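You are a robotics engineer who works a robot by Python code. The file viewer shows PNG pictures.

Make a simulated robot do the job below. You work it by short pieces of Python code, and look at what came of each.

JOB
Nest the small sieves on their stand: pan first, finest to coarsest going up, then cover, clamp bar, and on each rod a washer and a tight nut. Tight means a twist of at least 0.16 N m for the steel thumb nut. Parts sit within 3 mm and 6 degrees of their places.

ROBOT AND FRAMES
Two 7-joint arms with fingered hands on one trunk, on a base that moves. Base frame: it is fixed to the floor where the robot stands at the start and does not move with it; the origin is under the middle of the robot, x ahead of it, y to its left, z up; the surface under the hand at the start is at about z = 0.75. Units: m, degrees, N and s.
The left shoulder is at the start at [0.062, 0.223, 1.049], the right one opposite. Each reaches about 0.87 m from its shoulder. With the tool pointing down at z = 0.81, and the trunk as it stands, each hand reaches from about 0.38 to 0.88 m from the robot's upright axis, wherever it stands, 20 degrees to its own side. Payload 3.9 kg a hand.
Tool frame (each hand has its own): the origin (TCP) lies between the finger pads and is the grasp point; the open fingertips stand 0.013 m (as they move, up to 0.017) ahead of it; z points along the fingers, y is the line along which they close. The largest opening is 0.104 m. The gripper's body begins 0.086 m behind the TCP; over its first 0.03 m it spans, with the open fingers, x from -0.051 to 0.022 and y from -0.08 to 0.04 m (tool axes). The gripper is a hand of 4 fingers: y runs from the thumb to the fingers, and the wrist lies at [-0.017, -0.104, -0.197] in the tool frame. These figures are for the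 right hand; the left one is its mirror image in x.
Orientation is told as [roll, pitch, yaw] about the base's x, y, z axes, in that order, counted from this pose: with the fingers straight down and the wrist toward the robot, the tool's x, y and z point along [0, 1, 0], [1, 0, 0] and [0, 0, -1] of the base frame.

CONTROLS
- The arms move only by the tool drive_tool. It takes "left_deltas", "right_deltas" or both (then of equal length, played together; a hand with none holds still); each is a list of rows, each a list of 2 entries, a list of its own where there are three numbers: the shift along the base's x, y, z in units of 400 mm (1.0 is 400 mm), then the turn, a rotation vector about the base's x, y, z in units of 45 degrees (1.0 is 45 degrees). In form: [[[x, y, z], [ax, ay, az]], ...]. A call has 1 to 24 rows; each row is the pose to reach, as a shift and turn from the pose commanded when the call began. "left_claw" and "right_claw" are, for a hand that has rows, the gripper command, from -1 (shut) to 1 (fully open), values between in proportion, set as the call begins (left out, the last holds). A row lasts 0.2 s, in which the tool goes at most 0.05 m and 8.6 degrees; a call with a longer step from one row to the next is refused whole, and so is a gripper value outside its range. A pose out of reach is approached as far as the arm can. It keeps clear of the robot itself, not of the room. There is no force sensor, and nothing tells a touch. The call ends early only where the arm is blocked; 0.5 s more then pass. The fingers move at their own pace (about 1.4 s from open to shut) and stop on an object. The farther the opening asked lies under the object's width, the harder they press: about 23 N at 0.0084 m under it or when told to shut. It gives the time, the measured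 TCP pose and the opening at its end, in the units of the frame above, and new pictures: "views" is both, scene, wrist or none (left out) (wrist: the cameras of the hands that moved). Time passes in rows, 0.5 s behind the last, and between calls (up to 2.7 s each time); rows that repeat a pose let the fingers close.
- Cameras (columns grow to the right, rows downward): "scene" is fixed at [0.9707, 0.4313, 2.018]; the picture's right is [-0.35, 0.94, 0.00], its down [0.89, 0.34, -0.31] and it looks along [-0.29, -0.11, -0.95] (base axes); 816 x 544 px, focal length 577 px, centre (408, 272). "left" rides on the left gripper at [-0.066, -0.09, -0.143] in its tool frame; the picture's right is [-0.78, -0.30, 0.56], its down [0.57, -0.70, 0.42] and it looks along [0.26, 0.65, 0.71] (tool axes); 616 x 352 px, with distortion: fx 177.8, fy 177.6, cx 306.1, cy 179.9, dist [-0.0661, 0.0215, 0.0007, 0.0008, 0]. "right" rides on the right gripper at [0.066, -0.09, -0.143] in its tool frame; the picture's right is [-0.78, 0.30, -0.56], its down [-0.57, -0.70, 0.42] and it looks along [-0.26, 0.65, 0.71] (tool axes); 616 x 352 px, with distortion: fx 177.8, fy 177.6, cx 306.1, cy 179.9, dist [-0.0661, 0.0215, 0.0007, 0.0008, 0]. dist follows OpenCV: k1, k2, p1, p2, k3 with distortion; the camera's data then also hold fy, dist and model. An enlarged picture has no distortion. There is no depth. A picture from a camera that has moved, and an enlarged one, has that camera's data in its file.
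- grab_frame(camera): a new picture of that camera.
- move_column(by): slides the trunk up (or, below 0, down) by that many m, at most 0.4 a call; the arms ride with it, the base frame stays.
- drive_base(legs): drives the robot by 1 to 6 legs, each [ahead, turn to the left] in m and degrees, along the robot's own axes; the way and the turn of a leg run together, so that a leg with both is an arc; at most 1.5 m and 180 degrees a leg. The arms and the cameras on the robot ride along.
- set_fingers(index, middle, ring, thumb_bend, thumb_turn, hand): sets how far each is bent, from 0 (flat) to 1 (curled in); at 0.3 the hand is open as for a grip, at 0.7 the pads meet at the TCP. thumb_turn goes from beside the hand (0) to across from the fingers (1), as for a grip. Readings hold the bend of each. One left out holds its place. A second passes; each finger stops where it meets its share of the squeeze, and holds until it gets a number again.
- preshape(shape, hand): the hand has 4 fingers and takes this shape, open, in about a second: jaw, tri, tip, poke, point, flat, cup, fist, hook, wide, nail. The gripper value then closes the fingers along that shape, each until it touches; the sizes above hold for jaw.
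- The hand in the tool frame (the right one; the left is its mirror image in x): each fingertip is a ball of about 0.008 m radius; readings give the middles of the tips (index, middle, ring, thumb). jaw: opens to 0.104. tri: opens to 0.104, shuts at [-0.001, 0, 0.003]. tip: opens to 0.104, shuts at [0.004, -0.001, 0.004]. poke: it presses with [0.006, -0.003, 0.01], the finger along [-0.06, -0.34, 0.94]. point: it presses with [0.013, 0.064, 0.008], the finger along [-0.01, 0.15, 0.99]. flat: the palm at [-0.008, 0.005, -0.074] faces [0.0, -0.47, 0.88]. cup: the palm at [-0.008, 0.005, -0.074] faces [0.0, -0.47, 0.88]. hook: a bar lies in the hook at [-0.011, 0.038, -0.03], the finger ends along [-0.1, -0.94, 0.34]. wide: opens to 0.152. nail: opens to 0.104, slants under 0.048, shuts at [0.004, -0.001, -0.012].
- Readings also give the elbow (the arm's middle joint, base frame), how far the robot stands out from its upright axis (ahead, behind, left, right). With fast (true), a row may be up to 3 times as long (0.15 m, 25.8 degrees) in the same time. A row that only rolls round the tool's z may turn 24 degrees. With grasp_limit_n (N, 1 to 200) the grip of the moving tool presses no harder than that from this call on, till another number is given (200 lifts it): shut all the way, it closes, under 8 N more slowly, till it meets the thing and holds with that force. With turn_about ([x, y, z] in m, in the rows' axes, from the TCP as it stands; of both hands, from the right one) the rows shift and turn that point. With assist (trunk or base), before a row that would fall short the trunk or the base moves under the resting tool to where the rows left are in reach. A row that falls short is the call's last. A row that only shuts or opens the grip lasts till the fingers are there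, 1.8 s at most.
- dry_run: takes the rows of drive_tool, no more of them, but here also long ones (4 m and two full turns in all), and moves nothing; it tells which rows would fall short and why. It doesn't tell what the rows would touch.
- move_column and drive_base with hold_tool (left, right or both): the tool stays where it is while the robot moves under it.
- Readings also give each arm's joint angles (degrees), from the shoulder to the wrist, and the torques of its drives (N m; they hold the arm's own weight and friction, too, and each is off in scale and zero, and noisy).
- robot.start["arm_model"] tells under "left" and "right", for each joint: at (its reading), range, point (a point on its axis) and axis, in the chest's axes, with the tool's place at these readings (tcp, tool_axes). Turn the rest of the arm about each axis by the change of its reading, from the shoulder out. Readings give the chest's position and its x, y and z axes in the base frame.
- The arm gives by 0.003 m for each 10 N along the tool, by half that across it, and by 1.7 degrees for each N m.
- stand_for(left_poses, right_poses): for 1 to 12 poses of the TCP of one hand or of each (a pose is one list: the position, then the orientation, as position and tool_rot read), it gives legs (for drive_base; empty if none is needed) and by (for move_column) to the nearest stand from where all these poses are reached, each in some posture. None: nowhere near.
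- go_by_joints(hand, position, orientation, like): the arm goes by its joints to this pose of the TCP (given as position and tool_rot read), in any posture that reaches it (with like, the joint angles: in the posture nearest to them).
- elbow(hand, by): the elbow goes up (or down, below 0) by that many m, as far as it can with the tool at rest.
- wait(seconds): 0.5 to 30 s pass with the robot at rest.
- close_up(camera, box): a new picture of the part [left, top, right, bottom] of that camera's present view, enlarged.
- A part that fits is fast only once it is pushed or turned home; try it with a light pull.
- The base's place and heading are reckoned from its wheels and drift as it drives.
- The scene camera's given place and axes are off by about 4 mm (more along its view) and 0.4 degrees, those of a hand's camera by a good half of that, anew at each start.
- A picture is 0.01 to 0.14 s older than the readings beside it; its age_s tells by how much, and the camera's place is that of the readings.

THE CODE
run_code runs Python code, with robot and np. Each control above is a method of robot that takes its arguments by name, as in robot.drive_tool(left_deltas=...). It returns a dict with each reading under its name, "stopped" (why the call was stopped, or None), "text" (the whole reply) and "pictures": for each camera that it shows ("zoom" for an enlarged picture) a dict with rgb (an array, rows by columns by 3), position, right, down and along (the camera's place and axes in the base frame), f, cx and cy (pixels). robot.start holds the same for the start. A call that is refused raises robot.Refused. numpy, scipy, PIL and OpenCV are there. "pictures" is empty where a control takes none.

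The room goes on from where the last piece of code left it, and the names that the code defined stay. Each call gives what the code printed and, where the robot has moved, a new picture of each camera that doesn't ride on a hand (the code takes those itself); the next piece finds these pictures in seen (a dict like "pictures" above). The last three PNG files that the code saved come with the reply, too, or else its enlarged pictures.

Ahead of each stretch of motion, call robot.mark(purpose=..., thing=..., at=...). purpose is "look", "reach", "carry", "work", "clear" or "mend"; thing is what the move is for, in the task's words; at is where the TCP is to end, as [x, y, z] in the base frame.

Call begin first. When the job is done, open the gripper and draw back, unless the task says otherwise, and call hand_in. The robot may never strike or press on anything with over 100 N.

Request:
begin()

```text
The code runs in /workdir/runs/start0.
clock: 0.0
left_position: [0.3817, 0.3768, 1.0001]
left_tool_rot: [0.0, 0.0, -0.1]
left_opening: 0.1037
left_shape: jaw
left_bend: [0.3, 0.3, 0.3, 0.3, 0.98]
left_fingertips: [[-0.0113, 0.059, 0.0031], [0.0114, 0.06, 0.004], [0.0354, 0.0597, -0.0003], [-0.0002, -0.0606, 0.0016]]
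left_joint angles: [-22.8, 73.6, 57.9, 122.3, -93.4, 91.5, -166.3]
left_joint torques: [2.84, 9.95, 7.83, -0.12, 0.53, -0.62, -0.08]
left_elbow: [0.0273, 0.5057, 0.9944]
right_position: [0.5912, -0.0563, 1.0479]
right_tool_rot: [0.1, 0.0, 0.0]
right_opening: 0.1036
right_shape: jaw
right_bend: [0.3, 0.3, 0.3, 0.3, 0.98]
right_fingertips: [[0.0123, 0.0593, 0.003], [-0.0112, 0.0598, 0.0045], [-0.0356, 0.0588, -0.0001], [-0.0005, -0.06, 0.0015]]
right_joint angles: [87.9, 52.5, -48.6, 88.8, -112.3, 93.7, -130.0]
right_joint torques: [17.47, 6.46, 8.28, -1.82, 0.05, -0.53, 0.11]
right_elbow: [0.3383, -0.3543, 1.1193]
trunk travel left (down, up): [-0.5, 0.44]
robot x, y, heading: [0.0009, 0.0009, -0.1]
stands out: [0.67, 0.235, 0.566, 0.433]
chest position: [0.0004, 0.0011, 1.0473]
chest axes: [[1.0, 0.0, -0.0001], [0.0, 1.0, -0.0001], [0.0001, 0.0001, 1.0]]
at 0 s; pictures: scene
```

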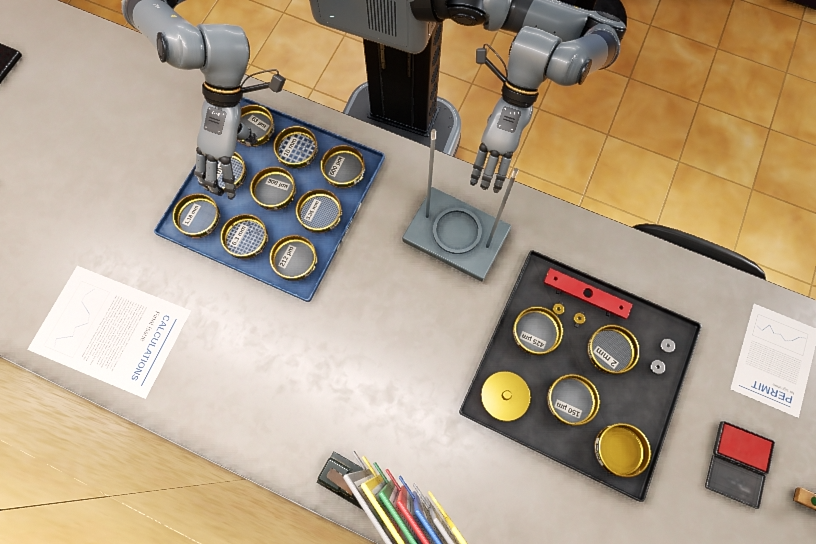

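```python
from PIL import Image
import json
print(robot.start.keys())
p=robot.start['pictures']['scene']
print({k:v for k,v in p.items() if k!='rgb'})
def save(name,rgb): Image.fromarray(np.asarray(rgb).astype(np.uint8)).save(name)
Z={}
for n,b in dict(a=[450,240,710,510],b=[140,90,400,310],c=[390,120,530,290]).items():
    r=robot.close_up(camera='scene',box=b)
    Z[n]=r['pictures']['zoom']
    print(r['text'][:300], Z[n]['rgb'].shape, {k:v for k,v in Z[n].items() if k!='rgb'})
    save(n+'.png',Z[n]['rgb'])
print(json.dumps(robot.start['arm_model'],default=str))
```

```text
dict_keys(['stopped', 'text', 'clock', 'left_position', 'left_tool_rot', 'left_opening', 'left_shape', 'left_bend', 'left_fingertips', 'left_joint angles', 'left_joint torques', 'left_elbow', 'right_position', 'right_tool_rot', 'right_opening', 'right_shape', 'right_bend', 'right_fingertips', 'right_joint angles', 'right_joint torques', 'right_elbow', 'trunk travel left (down, up)', 'robot x, y, heading', 'stands out', 'chest position', 'chest axes', 'pictures', 'arm_model'])
{'position': array([0.9707, 0.4313, 2.018 ]), 'right': array([-0.3531,  0.9356,  0.    ]), 'down': array([ 0.8906,  0.3361, -0.3064]), 'along': array([-0.2866, -0.1082, -0.9519]), 'f': 576.9, 'cx': 408.0, 'cy': 272.0, 'age_s': 0.063}
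2.01 times; it has an f, cx and cy of its own (544, 816, 3) {'position': array([0.9707, 0.4313, 2.018 ]), 'right': array([-0.3531,  0.9356,  0.    ]), 'down': array([ 0.8906,  0.3361, -0.3064]), 'along': array([-0.2866, -0.1082, -0.9519]), 'f': 1162.3, 'cx': 61.5, 'cy': 64.5, 'age_s': 0.063}
2.47 times; it has an f, cx and cy of its own (544, 816, 3) {'position': array([0.9707, 0.4313, 2.018 ]), 'right': array([-0.3531,  0.9356,  0.    ]), 'down': array([ 0.8906,  0.3361, -0.3064]), 'along': array([-0.2866, -0.1082, -0.9519]), 'f': 1426.4, 'cx': 749.2, 'cy': 450.0, 'age_s': 0.063}
3.20 times; it has an f, cx and cy of its own (544, 816, 3) {'position': array([0.9707, 0.4313, 2.018 ]), 'right': array([-0.3531,  0.9356,  0.    ]), 'down': array([ 0.8906,  0.3361, -0.3064]), 'along': array([-0.2866, -0.1082, -0.9519]), 'f': 1846.0, 'cx': 241.6, 'cy': 486.4, 'age_s': 0.063}
{"left": {"at": [-22.76, 73.57, 57.87, 122.26, -93.41, 91.49, -166.27], "range": [[-66.0, 170.0], [-23.0, 147.0], [-147.0, 147.0], [2.0, 144.0], [-164.0, 164.0], [-115.0, 115.0], [-172.0, 172.0]], "point": [[0.0699, 0.1534, 0.0001], [0.0619, 0.2225, 0.0016], [0.0433, 0.3046, -0.0193], [0.0227, 0.5056, -0.0515], [0.1123, 0.5086, 0.0174], [0.2767, 0.3937, 0.1489], [0.3098, 0.3937, 0.105]], "axis": [[0.0, -0.9553, -0.2956], [0.9222, 0.1144, -0.3695], [0.2142, -0.9464, 0.2416], [0.6096, -0.0638, -0.7902], [-0.7598, 0.2374, -0.6053], [0.1895, 0.9714, 0.1431], [-0.602, -0.0002, 0.7985]], "slides": [false, false, false, false, false, false, false], "tcp": [0.3812, 0.377, -0.0476], "tool_axes": [[0.0, 1.0, 0.0002], [1.0, 0.0, 0.0002], [0.0002, 0.0002, -1.0]]}, "right": {"at": [87.92, 52.48, -48.6, 88.84, -112.25, 93.71, -130.05], "range": [[-66.0, 170.0], [-23.0, 147.0], [-147.0, 147.0], [2.0, 144.0], [-164.0, 164.0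], [-115.0, 115.0], [-172.0, 172.0]], "point": [[0.0699, -0.1537, 0.0001], [0.0904, -0.2173, 0.019], [0.1611, -0.266, 0.0313], [0.3399, -0.3564, 0.0731], [0.4155, -0.2902, 0.1249], [0.4876, -0.0735, 0.1982], [0.5207, -0.0735, 0.1542]], "axis": [[0.0, -0.9554, 0.2954], [-0.0362, -0.2952, -0.9547], [0.8157, -0.5607, 0.1425], [-0.3547, -0.2901, 0.8888], [0.4735, 0.764, 0.4383], [-0.6119, 0.6432, -0.4603], [0.6016, 0.0007, -0.7988]], "slides": [false, false, false, false, false, false, false], "tcp": [0.592, -0.0566, 0.0016], "tool_axes": [[-0.0006, 1.0, 0.0004], [1.0, 0.0006, -0.0002], [-0.0002, 0.0004, -1.0]]}}
at 0 s; pictures: a.png, b.png, c.png
```

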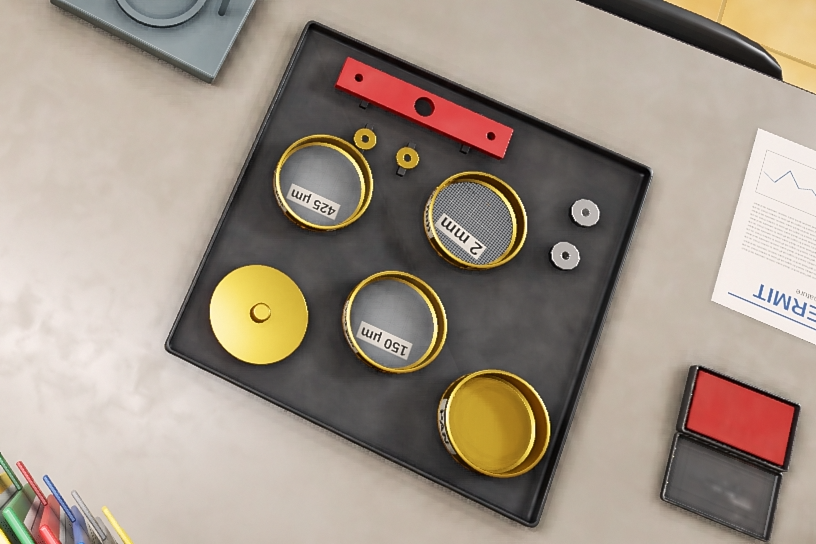

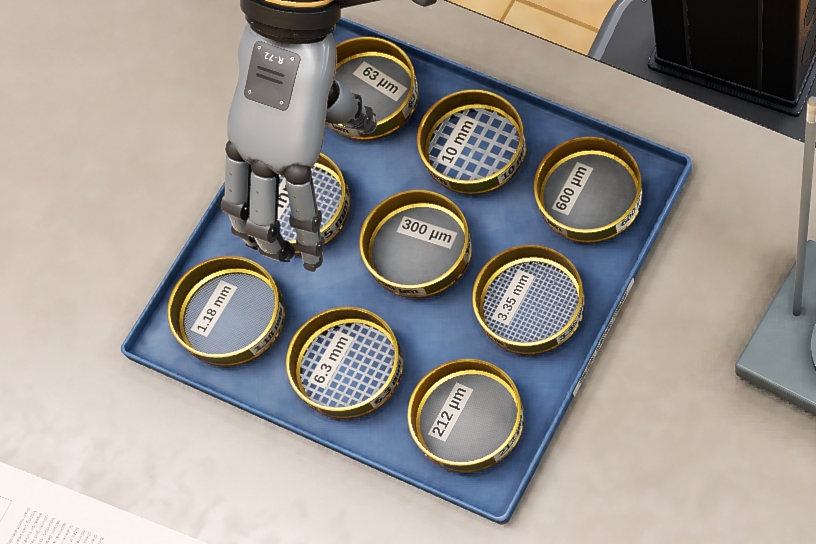

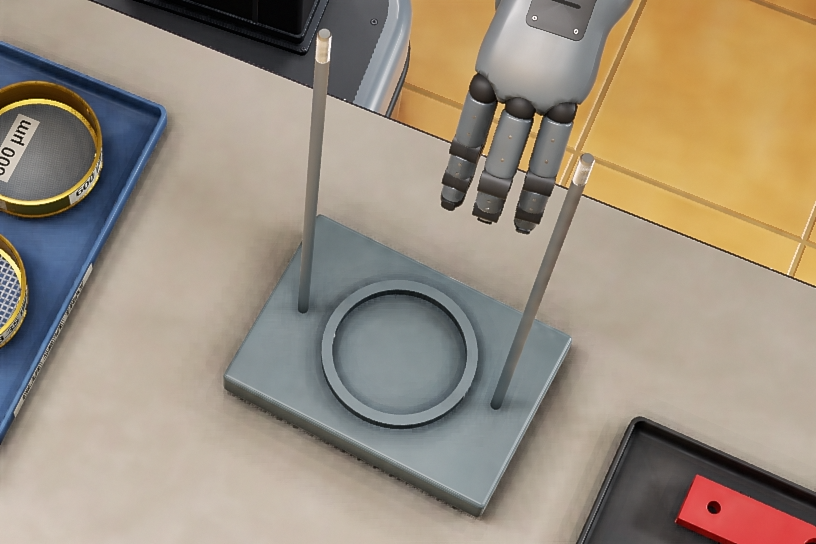

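```python
for n,b in dict(d=[310,180,400,280],e=[530,255,650,335],f=[620,320,700,385]).items():
    r=robot.close_up(camera='scene',box=b)
    Z[n]=r['pictures']['zoom']
    save(n+'.png',Z[n]['rgb'])
    print({k:v for k,v in Z[n].items() if k in('f','cx','cy')})
```

```text
{'f': 3138.1, 'cx': 696.3, 'cy': 500.5}
{'f': 3922.7, 'cx': -829.6, 'cy': 115.6}
{'f': 4827.9, 'cx': -1701.0, 'cy': -401.7}
at 0 s; pictures: d.png, e.png, f.png
```

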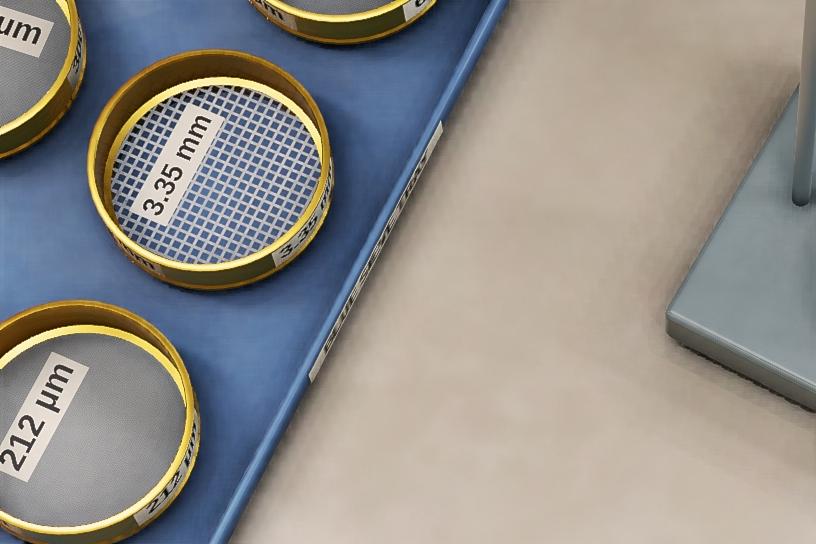

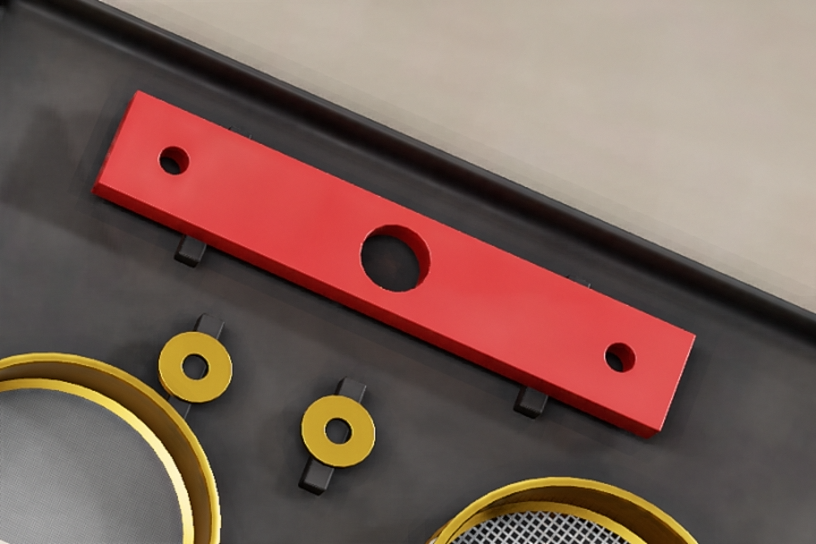

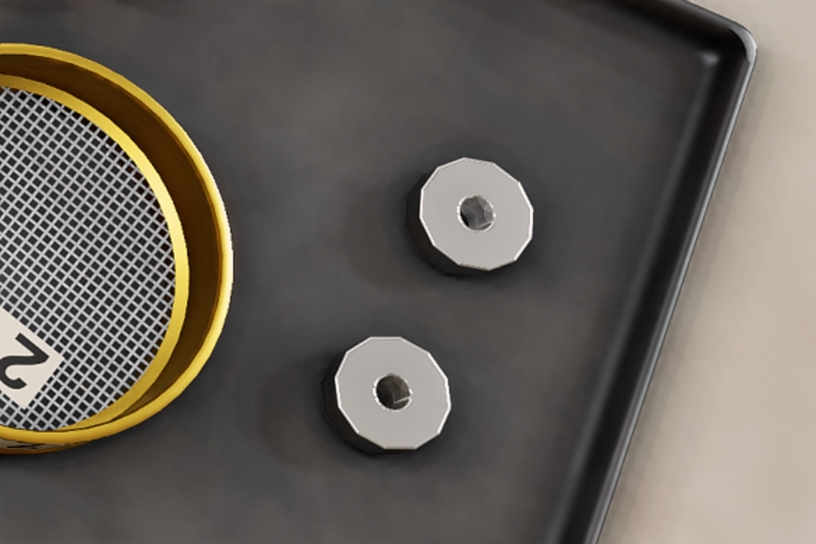

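```python
W={}
for c in ('left','right'):
    r=robot.grab_frame(camera=c)
    W[c]=r['pictures'][c]
    print({k:v for k,v in W[c].items() if k!='rgb'})
    save(c+'.png',np.array(Image.fromarray(W[c]['rgb']).resize((1232,704),Image.LANCZOS)))
```

```text
{'position': array([0.2908, 0.31  , 1.1414]), 'right': array([-0.2965, -0.7751, -0.558 ]), 'down': array([-0.7014,  0.5732, -0.4235]), 'along': array([ 0.6482,  0.2657, -0.7137]), 'f': 177.8, 'cx': 306.1, 'cy': 179.9, 'fy': 177.6, 'dist': array([-0.0661,  0.0215,  0.0007,  0.0008,  0.    ]), 'model': 'radial', 'age_s': 0.019}
{'position': array([0.5006, 0.0113, 1.1931]), 'right': array([ 0.2965, -0.7764,  0.5562]), 'down': array([-0.7006, -0.5726, -0.4259]), 'along': array([ 0.6491, -0.2634, -0.7136]), 'f': 177.8, 'cx': 306.1, 'cy': 179.9, 'fy': 177.6, 'dist': array([-0.0661,  0.0215,  0.0007,  0.0008,  0.    ]), 'model': 'radial', 'age_s': 0.032}
at 0 s; pictures: left.png, right.png
```

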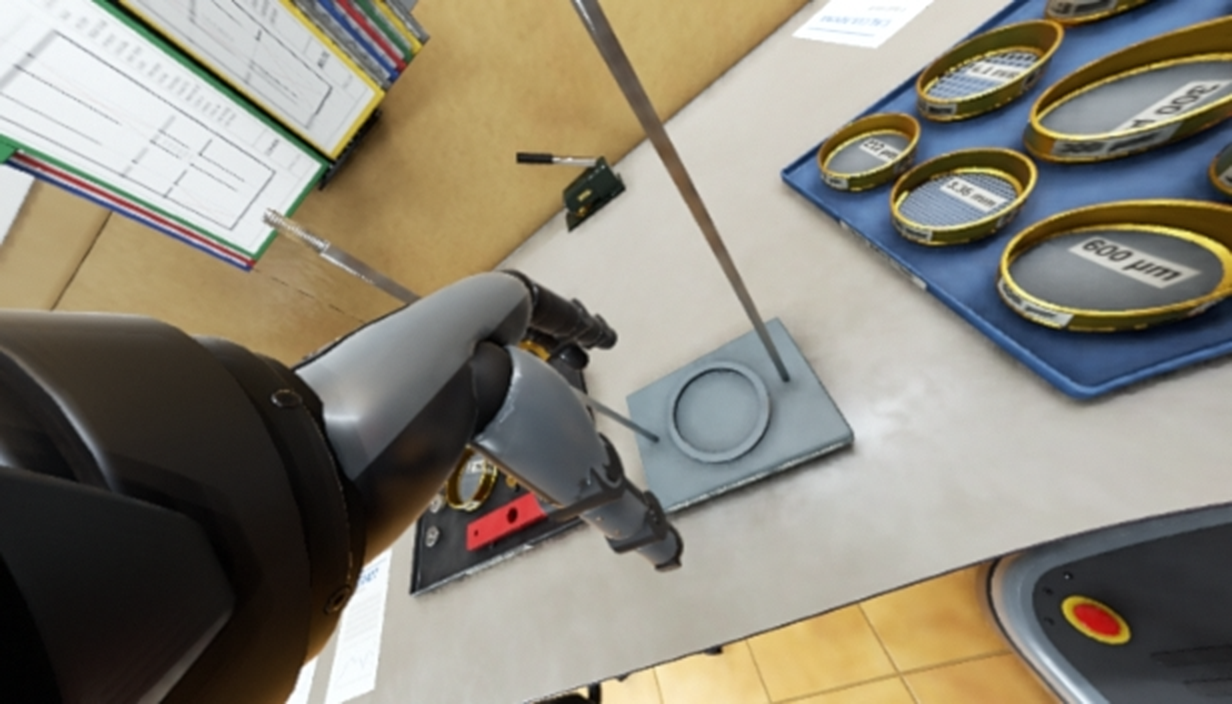

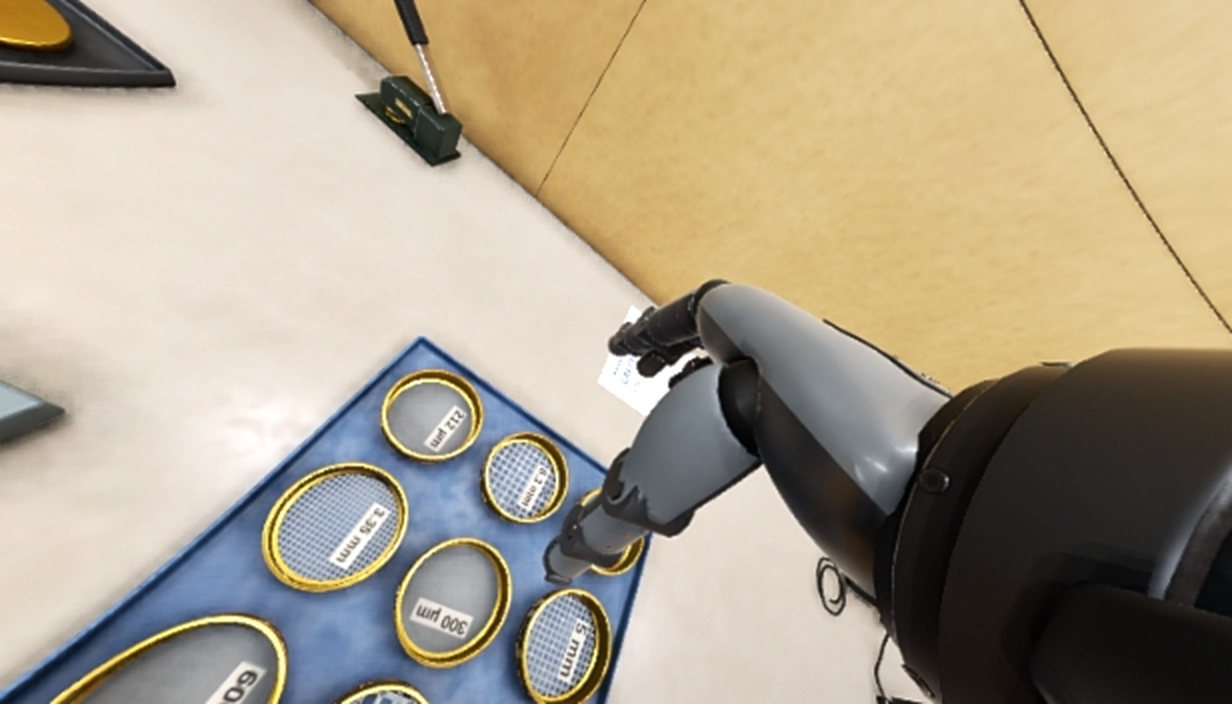

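```python
for n,b in dict(g=[320,205,440,275],h=[195,240,305,305],i=[400,95,490,165]).items():
    r=robot.close_up(camera='left',box=b)
    Z[n]=r['pictures']['zoom']
    save(n+'.png',Z[n]['rgb'])
    print(r['text'],{k:v for k,v in Z[n].items() if k!='rgb'})
```

```text
4.77 times; it has an f, cx and cy of its own {'position': array([0.2908, 0.31  , 1.1414]), 'right': array([-0.2965, -0.7751, -0.558 ]), 'down': array([-0.7014,  0.5732, -0.4235]), 'along': array([ 0.6482,  0.2657, -0.7137]), 'f': 847.6, 'cx': -57.7, 'cy': -119.9, 'age_s': 0.019}
5.02 times; it has an f, cx and cy of its own {'position': array([0.2908, 0.31  , 1.1414]), 'right': array([-0.2965, -0.7751, -0.558 ]), 'down': array([-0.7014,  0.5732, -0.4235]), 'along': array([ 0.6482,  0.2657, -0.7137]), 'f': 892.7, 'cx': 602.9, 'cy': -304.1, 'age_s': 0.019}
4.74 times; it has an f, cx and cy of its own {'position': array([0.2908, 0.31  , 1.1414]), 'right': array([-0.2965, -0.7751, -0.558 ]), 'down': array([-0.7014,  0.5732, -0.4235]), 'along': array([ 0.6482,  0.2657, -0.7137]), 'f': 843.6, 'cx': -377.3, 'cy': 425.1, 'age_s': 0.019}
at 0 s; pictures: g.png, h.png, i.png
```

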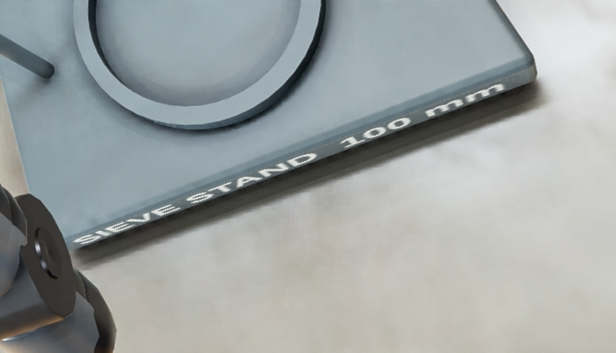

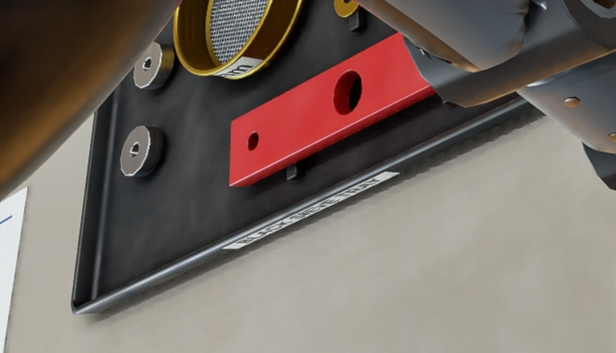

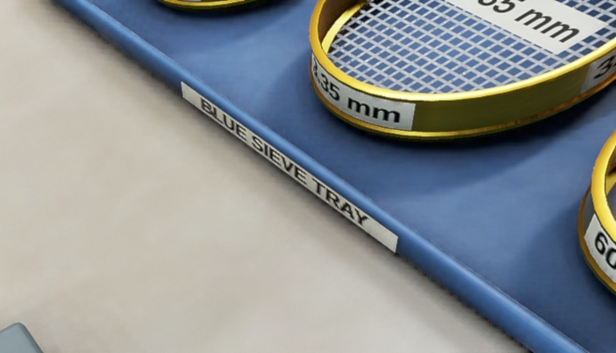

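```python
import cv2
from scipy.optimize import least_squares
from scipy.spatial.transform import Rotation as Rot
def ray(p,u,v):
    x=(u-p['cx'])/p['f']; y=(v-p['cy'])/p.get('fy',p['f'])
    if 'dist' in p and p['dist'] is not None:
        K=np.array([[p['f'],0,p['cx']],[0,p['fy'],p['cy']],[0,0,1.]])
        x,y=cv2.undistortPointsIter(np.array([[[u,v]]],float),K,np.array(p['dist'],float),None,None,(3,100,1e-9))[0,0]
    d=x*np.array(p['right'])+y*np.array(p['down'])+np.array(p['along'])
    return np.array(p['position'],float),d/np.linalg.norm(d)
def onz(p,u,v,z):
    o,d=ray(p,u,v); return o+d*(z-o[2])/d[2]
def proj(p,X):
    X=np.atleast_2d(X)-np.array(p['position'])
    M=np.linalg.inv(np.array([p['right'],p['down'],p['along']]).T)
    c=X@M.T
    x=c[:,0]/c[:,2]; y=c[:,1]/c[:,2]
    if 'dist' in p and p['dist'] is not None:
        k1,k2,p1,p2,k3=p['dist']; r2=x*x+y*y; f=1+k1*r2+k2*r2*r2+k3*r2**3
        x,y=x*f+2*p1*x*y+p2*(r2+2*x*x), y*f+p1*(r2+2*y*y)+2*p2*x*y
    return np.c_[p['cx']+p['f']*x,p['cy']+p.get('fy',p['f'])*y]
def tri(obs):
    A=np.zeros((3,3));b=np.zeros(3);R=[]
    for p,u,v in obs:
        o,d=ray(p,u,v);M=np.eye(3)-np.outer(d,d);A+=M;b+=M@o;R.append((o,M))
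    X=np.linalg.solve(A,b)
    return X,[round(float(np.linalg.norm(M@(X-o))),4) for o,M in R]
np.set_printoptions(precision=4,suppress=True,linewidth=150)
c=Z['c'];L=W['left']
print('rod base R',tri([(c,303,311),(L,786/2,379/2)]))
print('rod base L',tri([(c,496,406),(L,656/2,439/2)]))
print('rod top L',tri([(c,587,158),(L,268/2,214/2)]))
print('corner',tri([(c,319,214),(L,853/2,434/2)]))
print('corner',tri([(c,224,376),(L,779/2,319/2)]))
for z in (0.78,):
    a=Z['a'];b=Z['b']
    print(np.linalg.norm(onz(a,274,183,z)-onz(a,373,183,z)), np.linalg.norm(onz(b,359,242,z)-onz(b,471,242,z)))
    for n,(u,v) in {'425':(323,183),'2':(477,219),'150':(395,322),'pan':(495,423),'cover':(259,314),'bar':(424,106),'w1':(365,138),'w2':(407,157),'n1':(586,212),'n2':(566,255)}.items(): print(n,onz(a,u,v,z))
    for n,(u,v) in {'63':(363,86),'10':(471,140),'600':(587,188),'5':(295,200),'300':(415,242),'3.35':(527,298),'1.18':(224,309),'6.3':(343,361),'212':(464,415)}.items(): print(n,onz(b,u,v,z))
```

```text
rod base R (array([0.4563, 0.2818, 0.7785]), [0.003, 0.003])
rod base L (array([0.478 , 0.4364, 0.7785]), [0.0032, 0.0032])
rod top L (array([0.4782, 0.4351, 1.1485]), [0.0038, 0.0038])
corner (array([0.3792, 0.2668, 0.7792]), [0.0025, 0.0025])
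corner (array([0.5226, 0.2459, 0.7754]), [0.0027, 0.0027])
0.10725777797423593 0.10714957668045758
425 [0.6241 0.6033 0.78  ]
2 [0.6035 0.7692 0.78  ]
150 [0.7393 0.7162 0.78  ]
pan [0.8008 0.8388 0.78  ]
cover [0.7816 0.5808 0.78  ]
bar [0.5015 0.6828 0.78  ]
w1 [0.5597 0.6319 0.78  ]
w2 [0.564  0.6807 0.78  ]
n1 [0.5547 0.8769 0.78  ]
n2 [0.6076 0.8674 0.78  ]
63 [ 0.378  -0.2025  0.78  ]
10 [ 0.3956 -0.0773  0.78  ]
600 [0.4039 0.0493 0.78  ]
5 [ 0.5155 -0.2097  0.78  ]
300 [ 0.5153 -0.0824  0.78  ]
3.35 [0.531  0.0411 0.78  ]
1.18 [ 0.6421 -0.2214  0.78  ]
6.3 [ 0.65   -0.0938  0.78  ]
212 [0.6589 0.0334 0.78  ]
at 0 s; pictures: none, as the robot has not moved
```

```python
S0=robot.start['pictures']['scene']
for uv in [(60,0),(300,97),(470,163),(630,228),(816,300)]: print('edge',onz(S0,*uv,0.75))
for uv in [(0,357),(350,530)]: print('far edge',onz(S0,*uv,0.75))
for uv in [(635,226),(700,240),(765,275)]:
    print('chair',[onz(S0,*uv,z) for z in (0.45,0.75,0.9)])
for uv in [(712/2,650/2),(595/2,690/2)]: print('floor thing',onz(L,*uv,0.03))
for uv in [(985/2,580/2),(1040/2,700/2),(1100/2,530/2)]: print('base',[onz(L,*uv,z) for z in (0.1,0.25)])
for uv in [(345,108),(460,125),(452,103)]: print('base',[onz(S0,*uv,z) for z in (0.1,0.25)])
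r=robot.close_up(camera='left',box=[220,270,480,352]); save('a.png',r['pictures']['zoom']['rgb'])
r=robot.close_up(camera='scene',box=[440,0,816,310]); save('b.png',r['pictures']['zoom']['rgb'])
r=robot.close_up(camera='scene',box=[100,0,560,220]); save('c.png',r['pictures']['zoom']['rgb'])
```

```text
edge [ 0.1957 -0.8738  0.75  ]
edge [ 0.2464 -0.1375  0.75  ]
edge [0.2717 0.3304 0.75  ]
edge [0.301  0.7402 0.75  ]
edge [0.324  1.1786 0.75  ]
far edge [ 1.0907 -0.4848  0.75  ]
far edge [1.1421 0.3708 0.75  ]
chair [array([0.1312, 0.8255, 0.45  ]), array([0.2918, 0.75  , 0.75  ]), array([0.3721, 0.7123, 0.9   ])]
chair [array([0.1074, 1.0128, 0.45  ]), array([0.2726, 0.9015, 0.75  ]), array([0.3552, 0.8459, 0.9   ])]
chair [array([0.1477, 1.2083, 0.45  ]), array([0.3051, 1.0597, 0.75  ]), array([0.3839, 0.9853, 0.9   ])]
floor thing [0.261  0.7836 0.03  ]
floor thing [0.2739 1.1835 0.03  ]
base [array([0.2039, 0.1708, 0.1   ]), array([0.2164, 0.1909, 0.25  ])]
base [array([0.0574, 0.2366, 0.1   ]), array([0.091 , 0.2472, 0.25  ])]
base [array([ 0.2174, -0.0249,  0.1   ]), array([0.228 , 0.0233, 0.25  ])]
base [array([-0.1409, -0.2472,  0.1   ]), array([-0.054 , -0.1941,  0.25  ])]
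base [array([-0.2263,  0.1909,  0.1   ]), array([-0.1327,  0.2097,  0.25  ])]
base [array([-0.3072,  0.1303,  0.1   ]), array([-0.2073,  0.1538,  0.25  ])]
at 0 s; pictures: a.png, b.png, c.png
```

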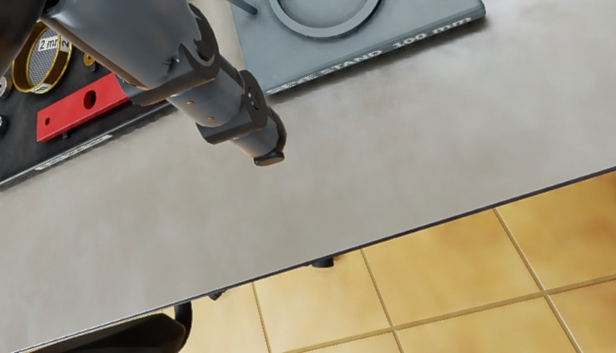

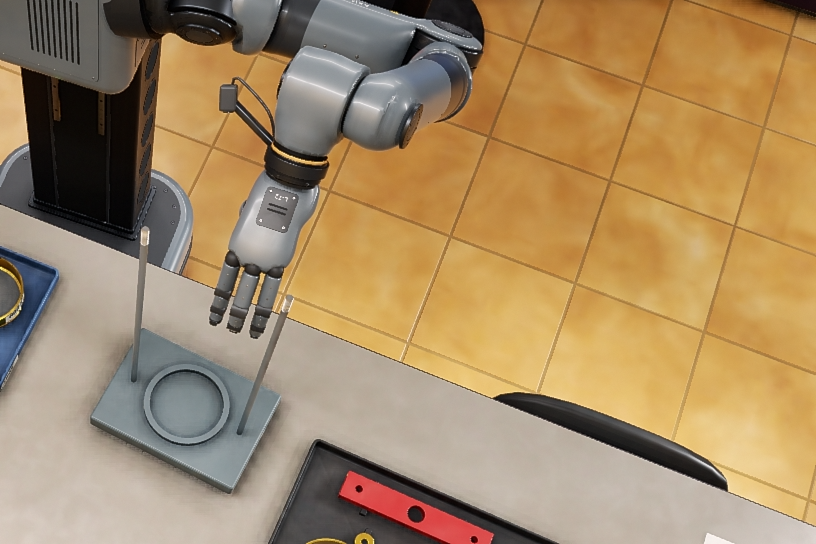

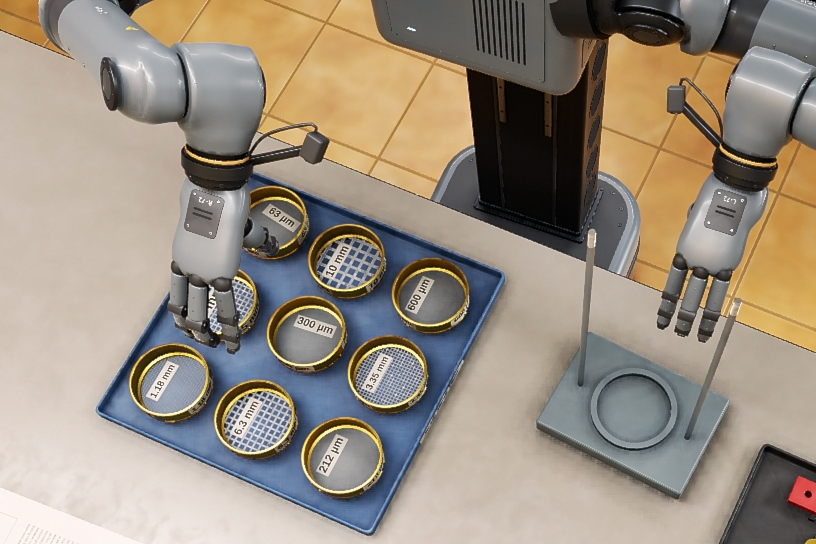

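```python
AM=robot.start['arm_model']
R0=np.array([[0,1,0],[1,0,0],[0,0,-1.]]).T
def Rof(rpy): return Rot.from_euler('xyz',rpy,degrees=True).as_matrix()@R0
def rpyof(R): return Rot.from_matrix(R@R0.T).as_euler('xyz',degrees=True)
def rod(ax,th):
    K=np.array([[0,-ax[2],ax[1]],[ax[2],0,-ax[0]],[-ax[1],ax[0],0]])
    return np.eye(3)+np.sin(th)*K+(1-np.cos(th))*K@K
MD={}
for h in ('left','right'):
    m=AM[h]; ax=np.array(m['axis']); ax/=np.linalg.norm(ax,axis=1)[:,None]
    MD[h]=dict(at=np.array(m['at']),rng=np.array(m['range']),pt=np.array(m['point']),ax=ax,tcp=np.array(m['tcp']),R=np.array(m['tool_axes']).T)
def fk(h,q,full=False):
    m=MD[h];R=np.eye(3);t=np.zeros(3);P=[];A=[]
    for i in range(7):
        P.append(R@m['pt'][i]+t);A.append(R@m['ax'][i])
        Ri=rod(m['ax'][i],np.radians(q[i]-m['at'][i]));ti=m['pt'][i]-Ri@m['pt'][i]
        t=R@ti+t;R=R@Ri
    if full: return R@m['tcp']+t,R@m['R'],np.array(P),np.array(A)
    return R@m['tcp']+t,R@m['R']
def ik(h,p,Rt,q0,it=60,margin=3,center=0.0):
    m=MD[h];q=np.array(q0,float);lo=m['rng'][:,0]+margin;hi=m['rng'][:,1]-margin
    for k in range(it):
        x,R,P,A=fk(h,q,True)
        e=np.r_[p-x,0.2*Rot.from_matrix(Rt@R.T).as_rotvec()]
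        if np.linalg.norm(e)<1e-4 and (center==0 or k>it//2): break
        J=np.r_[np.cross(A,x-P).T,0.2*A.T]
        w=np.ones(7)
        for rep in range(3):
            Jw=J*w;Ji=(Jw.T@np.linalg.inv(Jw@Jw.T+1e-4*np.eye(6)))*w[:,None]
            dq=np.degrees(Ji@e)
            if center and k<it//2:
                u=(q-(lo+hi)/2)/((hi-lo)/2); dq+=(np.eye(7)-Ji@J)@(-center*u**5*w)
            bad=((q+dq>hi)&(dq>0))|((q+dq<lo)&(dq<0))
            if not (bad&(w>0.01)).any(): break
            w[bad]=0.001
        s=np.abs(dq).max()
        if s>15:dq*=15/s
        q=np.clip(q+dq,lo,hi)
    x,R=fk(h,q)
    return q,np.linalg.norm(np.r_[p-x,0.2*Rot.from_matrix(Rt@R.T).as_rotvec()])
def Rz(a): return Rot.from_euler('z',a,degrees=True).as_matrix()
def inchest(p,yaw,base,cz):
    Rb=Rz(base[2]); return Rb.T@(np.array(p)-np.array([base[0],base[1],cz])),Rb.T@Rof([0,0,yaw])
def yawrange(h,p,base,cz,q0):
    out=[]
    for yaw in range(-120,121,15):
        pc,Rc=inchest(p,yaw,base,cz); q,e=ik(h,pc,Rc,q0)
        if e<1e-3: out.append(yaw)
    return out
qL=MD['left']['at'];qR=MD['right']['at']
qLn=qR*np.array([1,1,-1,1,-1,1,-1])
print(fk('left',qR),fk('left',qR*np.array([1,1,-1,1,-1,1,-1])),fk('left',qR*np.array([1,1,-1,1,1,1,1])))
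for h in MD:
    x,R,P,A=fk(h,MD[h]['at'],True); print(h,(P-x)@R, A@R)
```

```text
(array([0.592 , 0.0564, 0.0015]), array([[ 0.0007,  1.    , -0.0004],
       [ 1.    , -0.0007, -0.0003],
       [-0.0003, -0.0004, -1.    ]])) (array([0.2519, 0.726 , 0.2465]), array([[-0.8933,  0.3327, -0.3021],
       [ 0.1961,  0.8935,  0.404 ],
       [ 0.4043,  0.3016, -0.8634]])) (array([0.3051, 0.3519, 0.481 ]), array([[ 0.6566,  0.6232,  0.4249],
       [ 0.2284,  0.3727, -0.8994],
       [-0.7189,  0.6876,  0.1024]]))
left [[-0.2236 -0.3113 -0.0478]
 [-0.1545 -0.3193 -0.0493]
 [-0.0724 -0.3379 -0.0284]
 [ 0.1286 -0.3585  0.0039]
 [ 0.1316 -0.2689 -0.065 ]
 [ 0.0167 -0.1045 -0.1965]
 [ 0.0167 -0.0714 -0.1526]] [[-0.9554 -0.0001  0.2954]
 [ 0.1143  0.9221  0.3697]
 [-0.9464  0.2143 -0.2418]
 [-0.064   0.6094  0.7903]
 [ 0.2373 -0.7599  0.6052]
 [ 0.9714  0.1895 -0.1429]
 [-0.     -0.6018 -0.7986]]
right [[-0.0968 -0.5222  0.0016]
 [-0.1604 -0.5017 -0.0174]
 [-0.2091 -0.431  -0.0297]
 [-0.2996 -0.2523 -0.0716]
 [-0.2334 -0.1767 -0.1234]
 [-0.0168 -0.1044 -0.1966]
 [-0.0168 -0.0713 -0.1526]] [[-0.9553 -0.0006 -0.2958]
 [-0.2956 -0.0362  0.9546]
 [-0.5611  0.8153 -0.1429]
 [-0.2895 -0.3551 -0.8889]
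 [ 0.7639  0.4739 -0.4381]
 [ 0.6434 -0.6114  0.4607]
 [ 0.      0.6018  0.7987]]
at 0 s; pictures: none, as the robot has not moved
```

```python
import time
t0=time.time()
PL={'pan':(0.80,0.839,0.785),'cover':(0.782,0.581,0.78),'150':(0.74,0.716,0.775),'425':(0.624,0.603,0.775),'2':(0.603,0.769,0.775),'bar':(0.50,0.683,0.77),'n1':(0.555,0.877,0.765),'stand':(0.467,0.359,0.81),'front':(0.38,0.372,0.86),'mid':(0.467,0.359,1.0)}
PR={'63':(0.378,-0.2025,0.775),'212':(0.659,0.033,0.775),'1.18':(0.642,-0.221,0.775),'300':(0.515,-0.082,0.775),'600':(0.404,0.049,0.775),'stand':(0.467,0.359,0.83),'front':(0.38,0.372,0.86),'mid':(0.467,0.359,1.05)}
def rngs(l): return (min(l),max(l),len(l)) if l else None
for base,cz in [((0.02,0.38,-8),1.047),((0.02,0.38,-8),1.15),((0.0,0.42,-12),1.10)]:
    print(base,cz)
    print(' L',{n:rngs(yawrange('left',p,base,cz,qR)) for n,p in PL.items()})
    print(' R',{n:rngs(yawrange('right',p,base,cz,qR)) for n,p in PR.items()})
print(time.time()-t0)
```

```text
(0.02, 0.38, -8) 1.047
 L {'pan': (30, 60, 3), 'cover': (0, 75, 6), '150': (0, 105, 8), '425': (-15, 120, 10), '2': (45, 120, 6), 'bar': (60, 120, 5), 'n1': (60, 120, 5), 'stand': (-60, 120, 13), 'front': (15, 120, 8), 'mid': (-60, 60, 9)}
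 R {'63': (-120, -75, 4), '212': (-120, 0, 9), '1.18': (-90, -30, 5), '300': (-120, -15, 8), '600': (-120, 0, 7), 'stand': (-120, 45, 12), 'front': (-120, 60, 13), 'mid': (-75, 45, 9)}
(0.02, 0.38, -8) 1.15
 L {'pan': (30, 45, 2), 'cover': (0, 60, 5), '150': (0, 90, 7), '425': (-15, 120, 10), '2': (0, 120, 9), 'bar': (60, 120, 5), 'n1': (75, 120, 4), 'stand': (-60, 120, 13), 'front': (30, 120, 7), 'mid': (-60, 120, 12)}
 R {'63': (-120, -90, 3), '212': (-105, 0, 8), '1.18': (-75, -45, 3), '300': (-120, -15, 8), '600': (-120, 15, 7), 'stand': (-120, 60, 13), 'front': (-120, 60, 11), 'mid': (-120, 45, 12)}
(0.0, 0.42, -12) 1.1
 L {'pan': (30, 60, 3), 'cover': (0, 75, 6), '150': (0, 105, 8), '425': (-15, 120, 10), '2': (45, 120, 6), 'bar': (60, 120, 5), 'n1': (75, 120, 4), 'stand': (-60, 120, 13), 'front': (-60, 120, 10), 'mid': (-60, 120, 12)}
 R {'63': (-120, -105, 2), '212': (-90, -15, 6), '1.18': None, '300': (-120, -15, 8), '600': (-120, 0, 9), 'stand': (-120, 45, 12), 'front': (-120, 45, 12), 'mid': (-105, 30, 10)}
29.739972352981567
at 0 s; pictures: none, as the robot has not moved
```

```python
def fkb(h,Q):
    m=MD[h];N=len(Q);R=np.tile(np.eye(3),(N,1,1));t=np.zeros((N,3));P=np.zeros((N,7,3));A=np.zeros((N,7,3))
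    for i in range(7):
        ax=m['ax'][i];P[:,i]=R@m['pt'][i]+t;A[:,i]=R@ax
        K=np.array([[0,-ax[2],ax[1]],[ax[2],0,-ax[0]],[-ax[1],ax[0],0]]);th=np.radians(Q[:,i]-m['at'][i])[:,None,None]
        Ri=np.eye(3)+np.sin(th)*K+(1-np.cos(th))*(K@K);ti=m['pt'][i]-Ri@m['pt'][i]
        t=np.einsum('nij,nj->ni',R,ti)+t;R=R@Ri
    return R@m['tcp']+t,R@m['R'],P,A
def ikb(h,p,Rt,Q,it=30):
    Q=Q.copy()
    for k in range(it):
        x,R,P,A=fkb(h,Q)
        e=np.c_[p-x,0.2*Rot.from_matrix(Rt@R.transpose(0,2,1)).as_rotvec()]
        J=np.concatenate([np.cross(A,x[:,None]-P),0.2*A],2).transpose(0,2,1)
        dq=np.degrees(np.einsum('nji,nj->ni',J,np.linalg.solve(J@J.transpose(0,2,1)+2e-5*np.eye(6),e[...,None])[...,0]))
        s=np.abs(dq).max(1,keepdims=True);Q+=dq*np.minimum(1,30/(s+1e-9))
    Q=(Q+180)%360-180
    x,R,P,A=fkb(h,Q);e=np.linalg.norm(np.c_[p-x,0.2*Rot.from_matrix(Rt@R.transpose(0,2,1)).as_rotvec()],axis=1)
    return Q,e,P
rs=np.random.RandomState(0)
SEED=np.c_[rs.uniform(-50,130,60),rs.uniform(0,110,60),rs.uniform(-100,100,60),rs.uniform(40,120,60),rs.uniform(-150,-30,60),rs.uniform(40,100,60),rs.uniform(-170,-60,60)]
def sols(h,pc,Rc,branch=1):
    Q,e,P=ikb(h,pc,Rc,SEED,20)
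    fl=Q[:,5]*branch<0
    Q[fl,4]+=180;Q[fl,6]+=180;Q[fl,5]*=-1;Q=(Q+180)%360-180
    m=MD[h]['rng'];mg=np.minimum(Q-m[:,0],m[:,1]-Q).min(1)
    ok=(e<5e-4)&(mg>0)
    return Q[ok],mg[ok],P[ok]
def table(h,items,base,cz,yaws,branch=1):
    print(h,base,cz,'   yaws',list(yaws))
    for n,p in items.items():
        s=''
        for yaw in yaws:
            pc,Rc=inchest(p,yaw,base,cz);Q,mg,P=sols(h,pc,Rc,branch)
            ok=(P[:,3,2]+cz>0.84)&((P[:,3,1]*(1 if h=='left' else -1))>0.15) if len(Q) else []
            s+='%4d'%mg[ok].max() if len(Q) and ok.any() else '   .'
        print('%7s'%n,s)
t0=time.time()
table('left',PL,(0.02,0.38,-8),1.10,range(-60,91,15))
table('right',PR,(0.02,0.38,-8),1.10,range(-105,46,15))
print(time.time()-t0)
```

```text
left (0.02, 0.38, -8) 1.1    yaws [-60, -45, -30, -15, 0, 15, 30, 45, 60, 75, 90]
    pan    .   .   .   .  15  12  15  24  27   .   .
  cover   40  38  27  10  23  47  49  48  38  23   .
    150   27  43  47  27  21  35  51  47  47  38  31
    425   59  37  22  25  41  36  36  40  34  28  20
      2   59  59  49  31  21  45  42  40  42  39  31
    bar   45  39  29  26  24  20  19  19  23  28  22
     n1   54  59  52  41  37  24  44  44  43  45  43
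  stand   16  21  19  19  22  27  33  31  28  25  29
  front    7   2   1   4   7  12  18  23  29  26  21
    mid    3  22  19  19  21  25  21  17  14  18  15
right (0.02, 0.38, -8) 1.1    yaws [-105, -90, -75, -60, -45, -30, -15, 0, 15, 30, 45]
     63   39  40  39  36  33  31  31  33  45  48  54
    212   22  32  39  46  45  45  43  13  17  41  50
   1.18    .  36  34  41  33  22  31  28  27   .   .
    300   26  32  40  38  38  42  34  17  35  56  64
    600   17  24  21  15  11  11  13  17  16  26  33
  stand   11  18  20  22  34  36  33  29  27  28  31
  front   15  16  23  24  27  26  21  16  13  12  14
    mid    7   9  13  24  22  28  33  32  31  31  12
7.830241680145264
at 0 s; pictures: none, as the robot has not moved
```

```python
def table(h,items,base,cz,yaws,branch=1,show=None):
    print(h,base,cz,'branch',branch);print('       ',''.join('%5d'%y for y in yaws))
    for n,p in items.items():
        s=''
        for yaw in yaws:
            pc,Rc=inchest(p,yaw,base,cz);Q,mg,P=sols(h,pc,Rc,branch)
            ok=(P[:,3,2]+cz>0.84)&((P[:,3,1]*(1 if h=='left' else -1))>0.15) if len(Q) else np.zeros(0,bool)
            if branch==1 and len(Q): ok&=(Q[:,6]<0)&(Q[:,4]<0)
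            if ok.any():
                i=np.argmax(np.where(ok,mg,-1)); s+='%5d'%(mg[i] if show is None else Q[i,show])
            else: s+='    .'
        print('%7s'%n,s)
for br in (1,-1):
    table('left',PL,(0.02,0.38,-8),1.10,range(-60,91,15),br)
    table('right',PR,(0.02,0.38,-8),1.10,range(-105,46,15),br)
```

```text
left (0.02, 0.38, -8) 1.1 branch 1
          -60  -45  -30  -15    0   15   30   45   60   75   90
    pan     .    .    .    .    .    .   15   24   10    .    .
  cover     .    .    .    .   23   47   49   48   38   22    .
    150     .    .    .    .    5   35   51   47   47   38   31
    425     .    .    .   25   41   36   36   40   34   28   20
      2     .    .    .    .   12   45   42   40   42   39   31
    bar     .    .    .   26   24   20   19   19   23   28   22
     n1     .    .    .    .    .   15   44   44   43   45   43
  stand    16   21   19   19   22   27   33   31   28   25   17
  front     7    2    1    4    7   12   18   23   29   26    .
    mid     3   22   19   19   21   25   21   17   14   18   15
right (0.02, 0.38, -8) 1.1 branch 1
         -105  -90  -75  -60  -45  -30  -15    0   15   30   45
     63    39   40   39   36   33   31    .    .    .    .    .
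    212    22   32   39   46   45   45   43   13    .    .    .
   1.18     .   20   34   41   33    6    1    .    .    .    .
    300    26   32   40   38   38   42   34    .    0    .    .
    600    17   24   21   15   11   11   13   17   16    .    .
  stand    11   18   20   22   34   36   33   29   27   28   31
  front     .   16   23   24   27   26   21   16   13   12   14
    mid     7    9   13   24   22   28   33   32   31   31   12
left (0.02, 0.38, -8) 1.1 branch -1
          -60  -45  -30  -15    0   15   30   45   60   75   90
    pan     .    .    .    .   32   39   42   42   38    .    .
  cover    37   41   47   54   57   58   54   48   38   26    .
    150    27   56   48   57   62   66   64   56   47   38   31
    425    58   57   51   45   41   40   41   42   34   28   20
      2    48   56   63   57   52   47   45   45   48   39   31
    bar    45   40   34   30   24   20   19   19   23   28   22
     n1    41   49   53   52   52   51   48   49   49   48   43
  stand    26   21   19   19   22   27   33   26   19   12    1
  front     7    2    1    4    7   12   18   16   10    4   13
    mid    25   22   19   19   21   25   21   17   14   18   15
right (0.02, 0.38, -8) 1.1 branch -1
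         -105  -90  -75  -60  -45  -30  -15    0   15   30   45
     63    39   41   39   38   38   41   46   48   47   48   42
    212    22   32   39   46   53   59   66   70   64   60   48
   1.18     .   36   41   46   50   48   45   50   27    .    .
    300    26   32   40   45   42   43   47   52   58   62   53
    600    15   23   21   15   11   11   13   17   22   28   33
  stand     2   12   20   22   34   36   33   29   27   28   31
  front     .    .    8   17   25   26   21   16   13   12   14
    mid     .    9   13   24   22   28   33   32   31   32   34
at 0 s; pictures: none, as the robot has not moved
```

```python
def zoom(cam,box):
    return robot.close_up(camera=cam,box=[float(b) for b in box])['pictures']['zoom']
def up(rgb,k=2): return cv2.resize(np.asarray(rgb),None,fx=k,fy=k,interpolation=cv2.INTER_CUBIC)
Z['l600']=zoom('left',[490,92,616,172]); save('a.png',up(Z['l600']['rgb']))
Z['lrod']=zoom('left',[110,85,213,144]); save('b.png',up(Z['lrod']['rgb']))
Z['pan']=zoom('scene',[560,405,696,496]);Z['cov']=zoom('scene',[470,355,606,446]); save('c.png',np.vstack([Z['pan']['rgb'],Z['cov']['rgb']]))
```

```text
at 0 s; pictures: a.png, b.png, c.png
```

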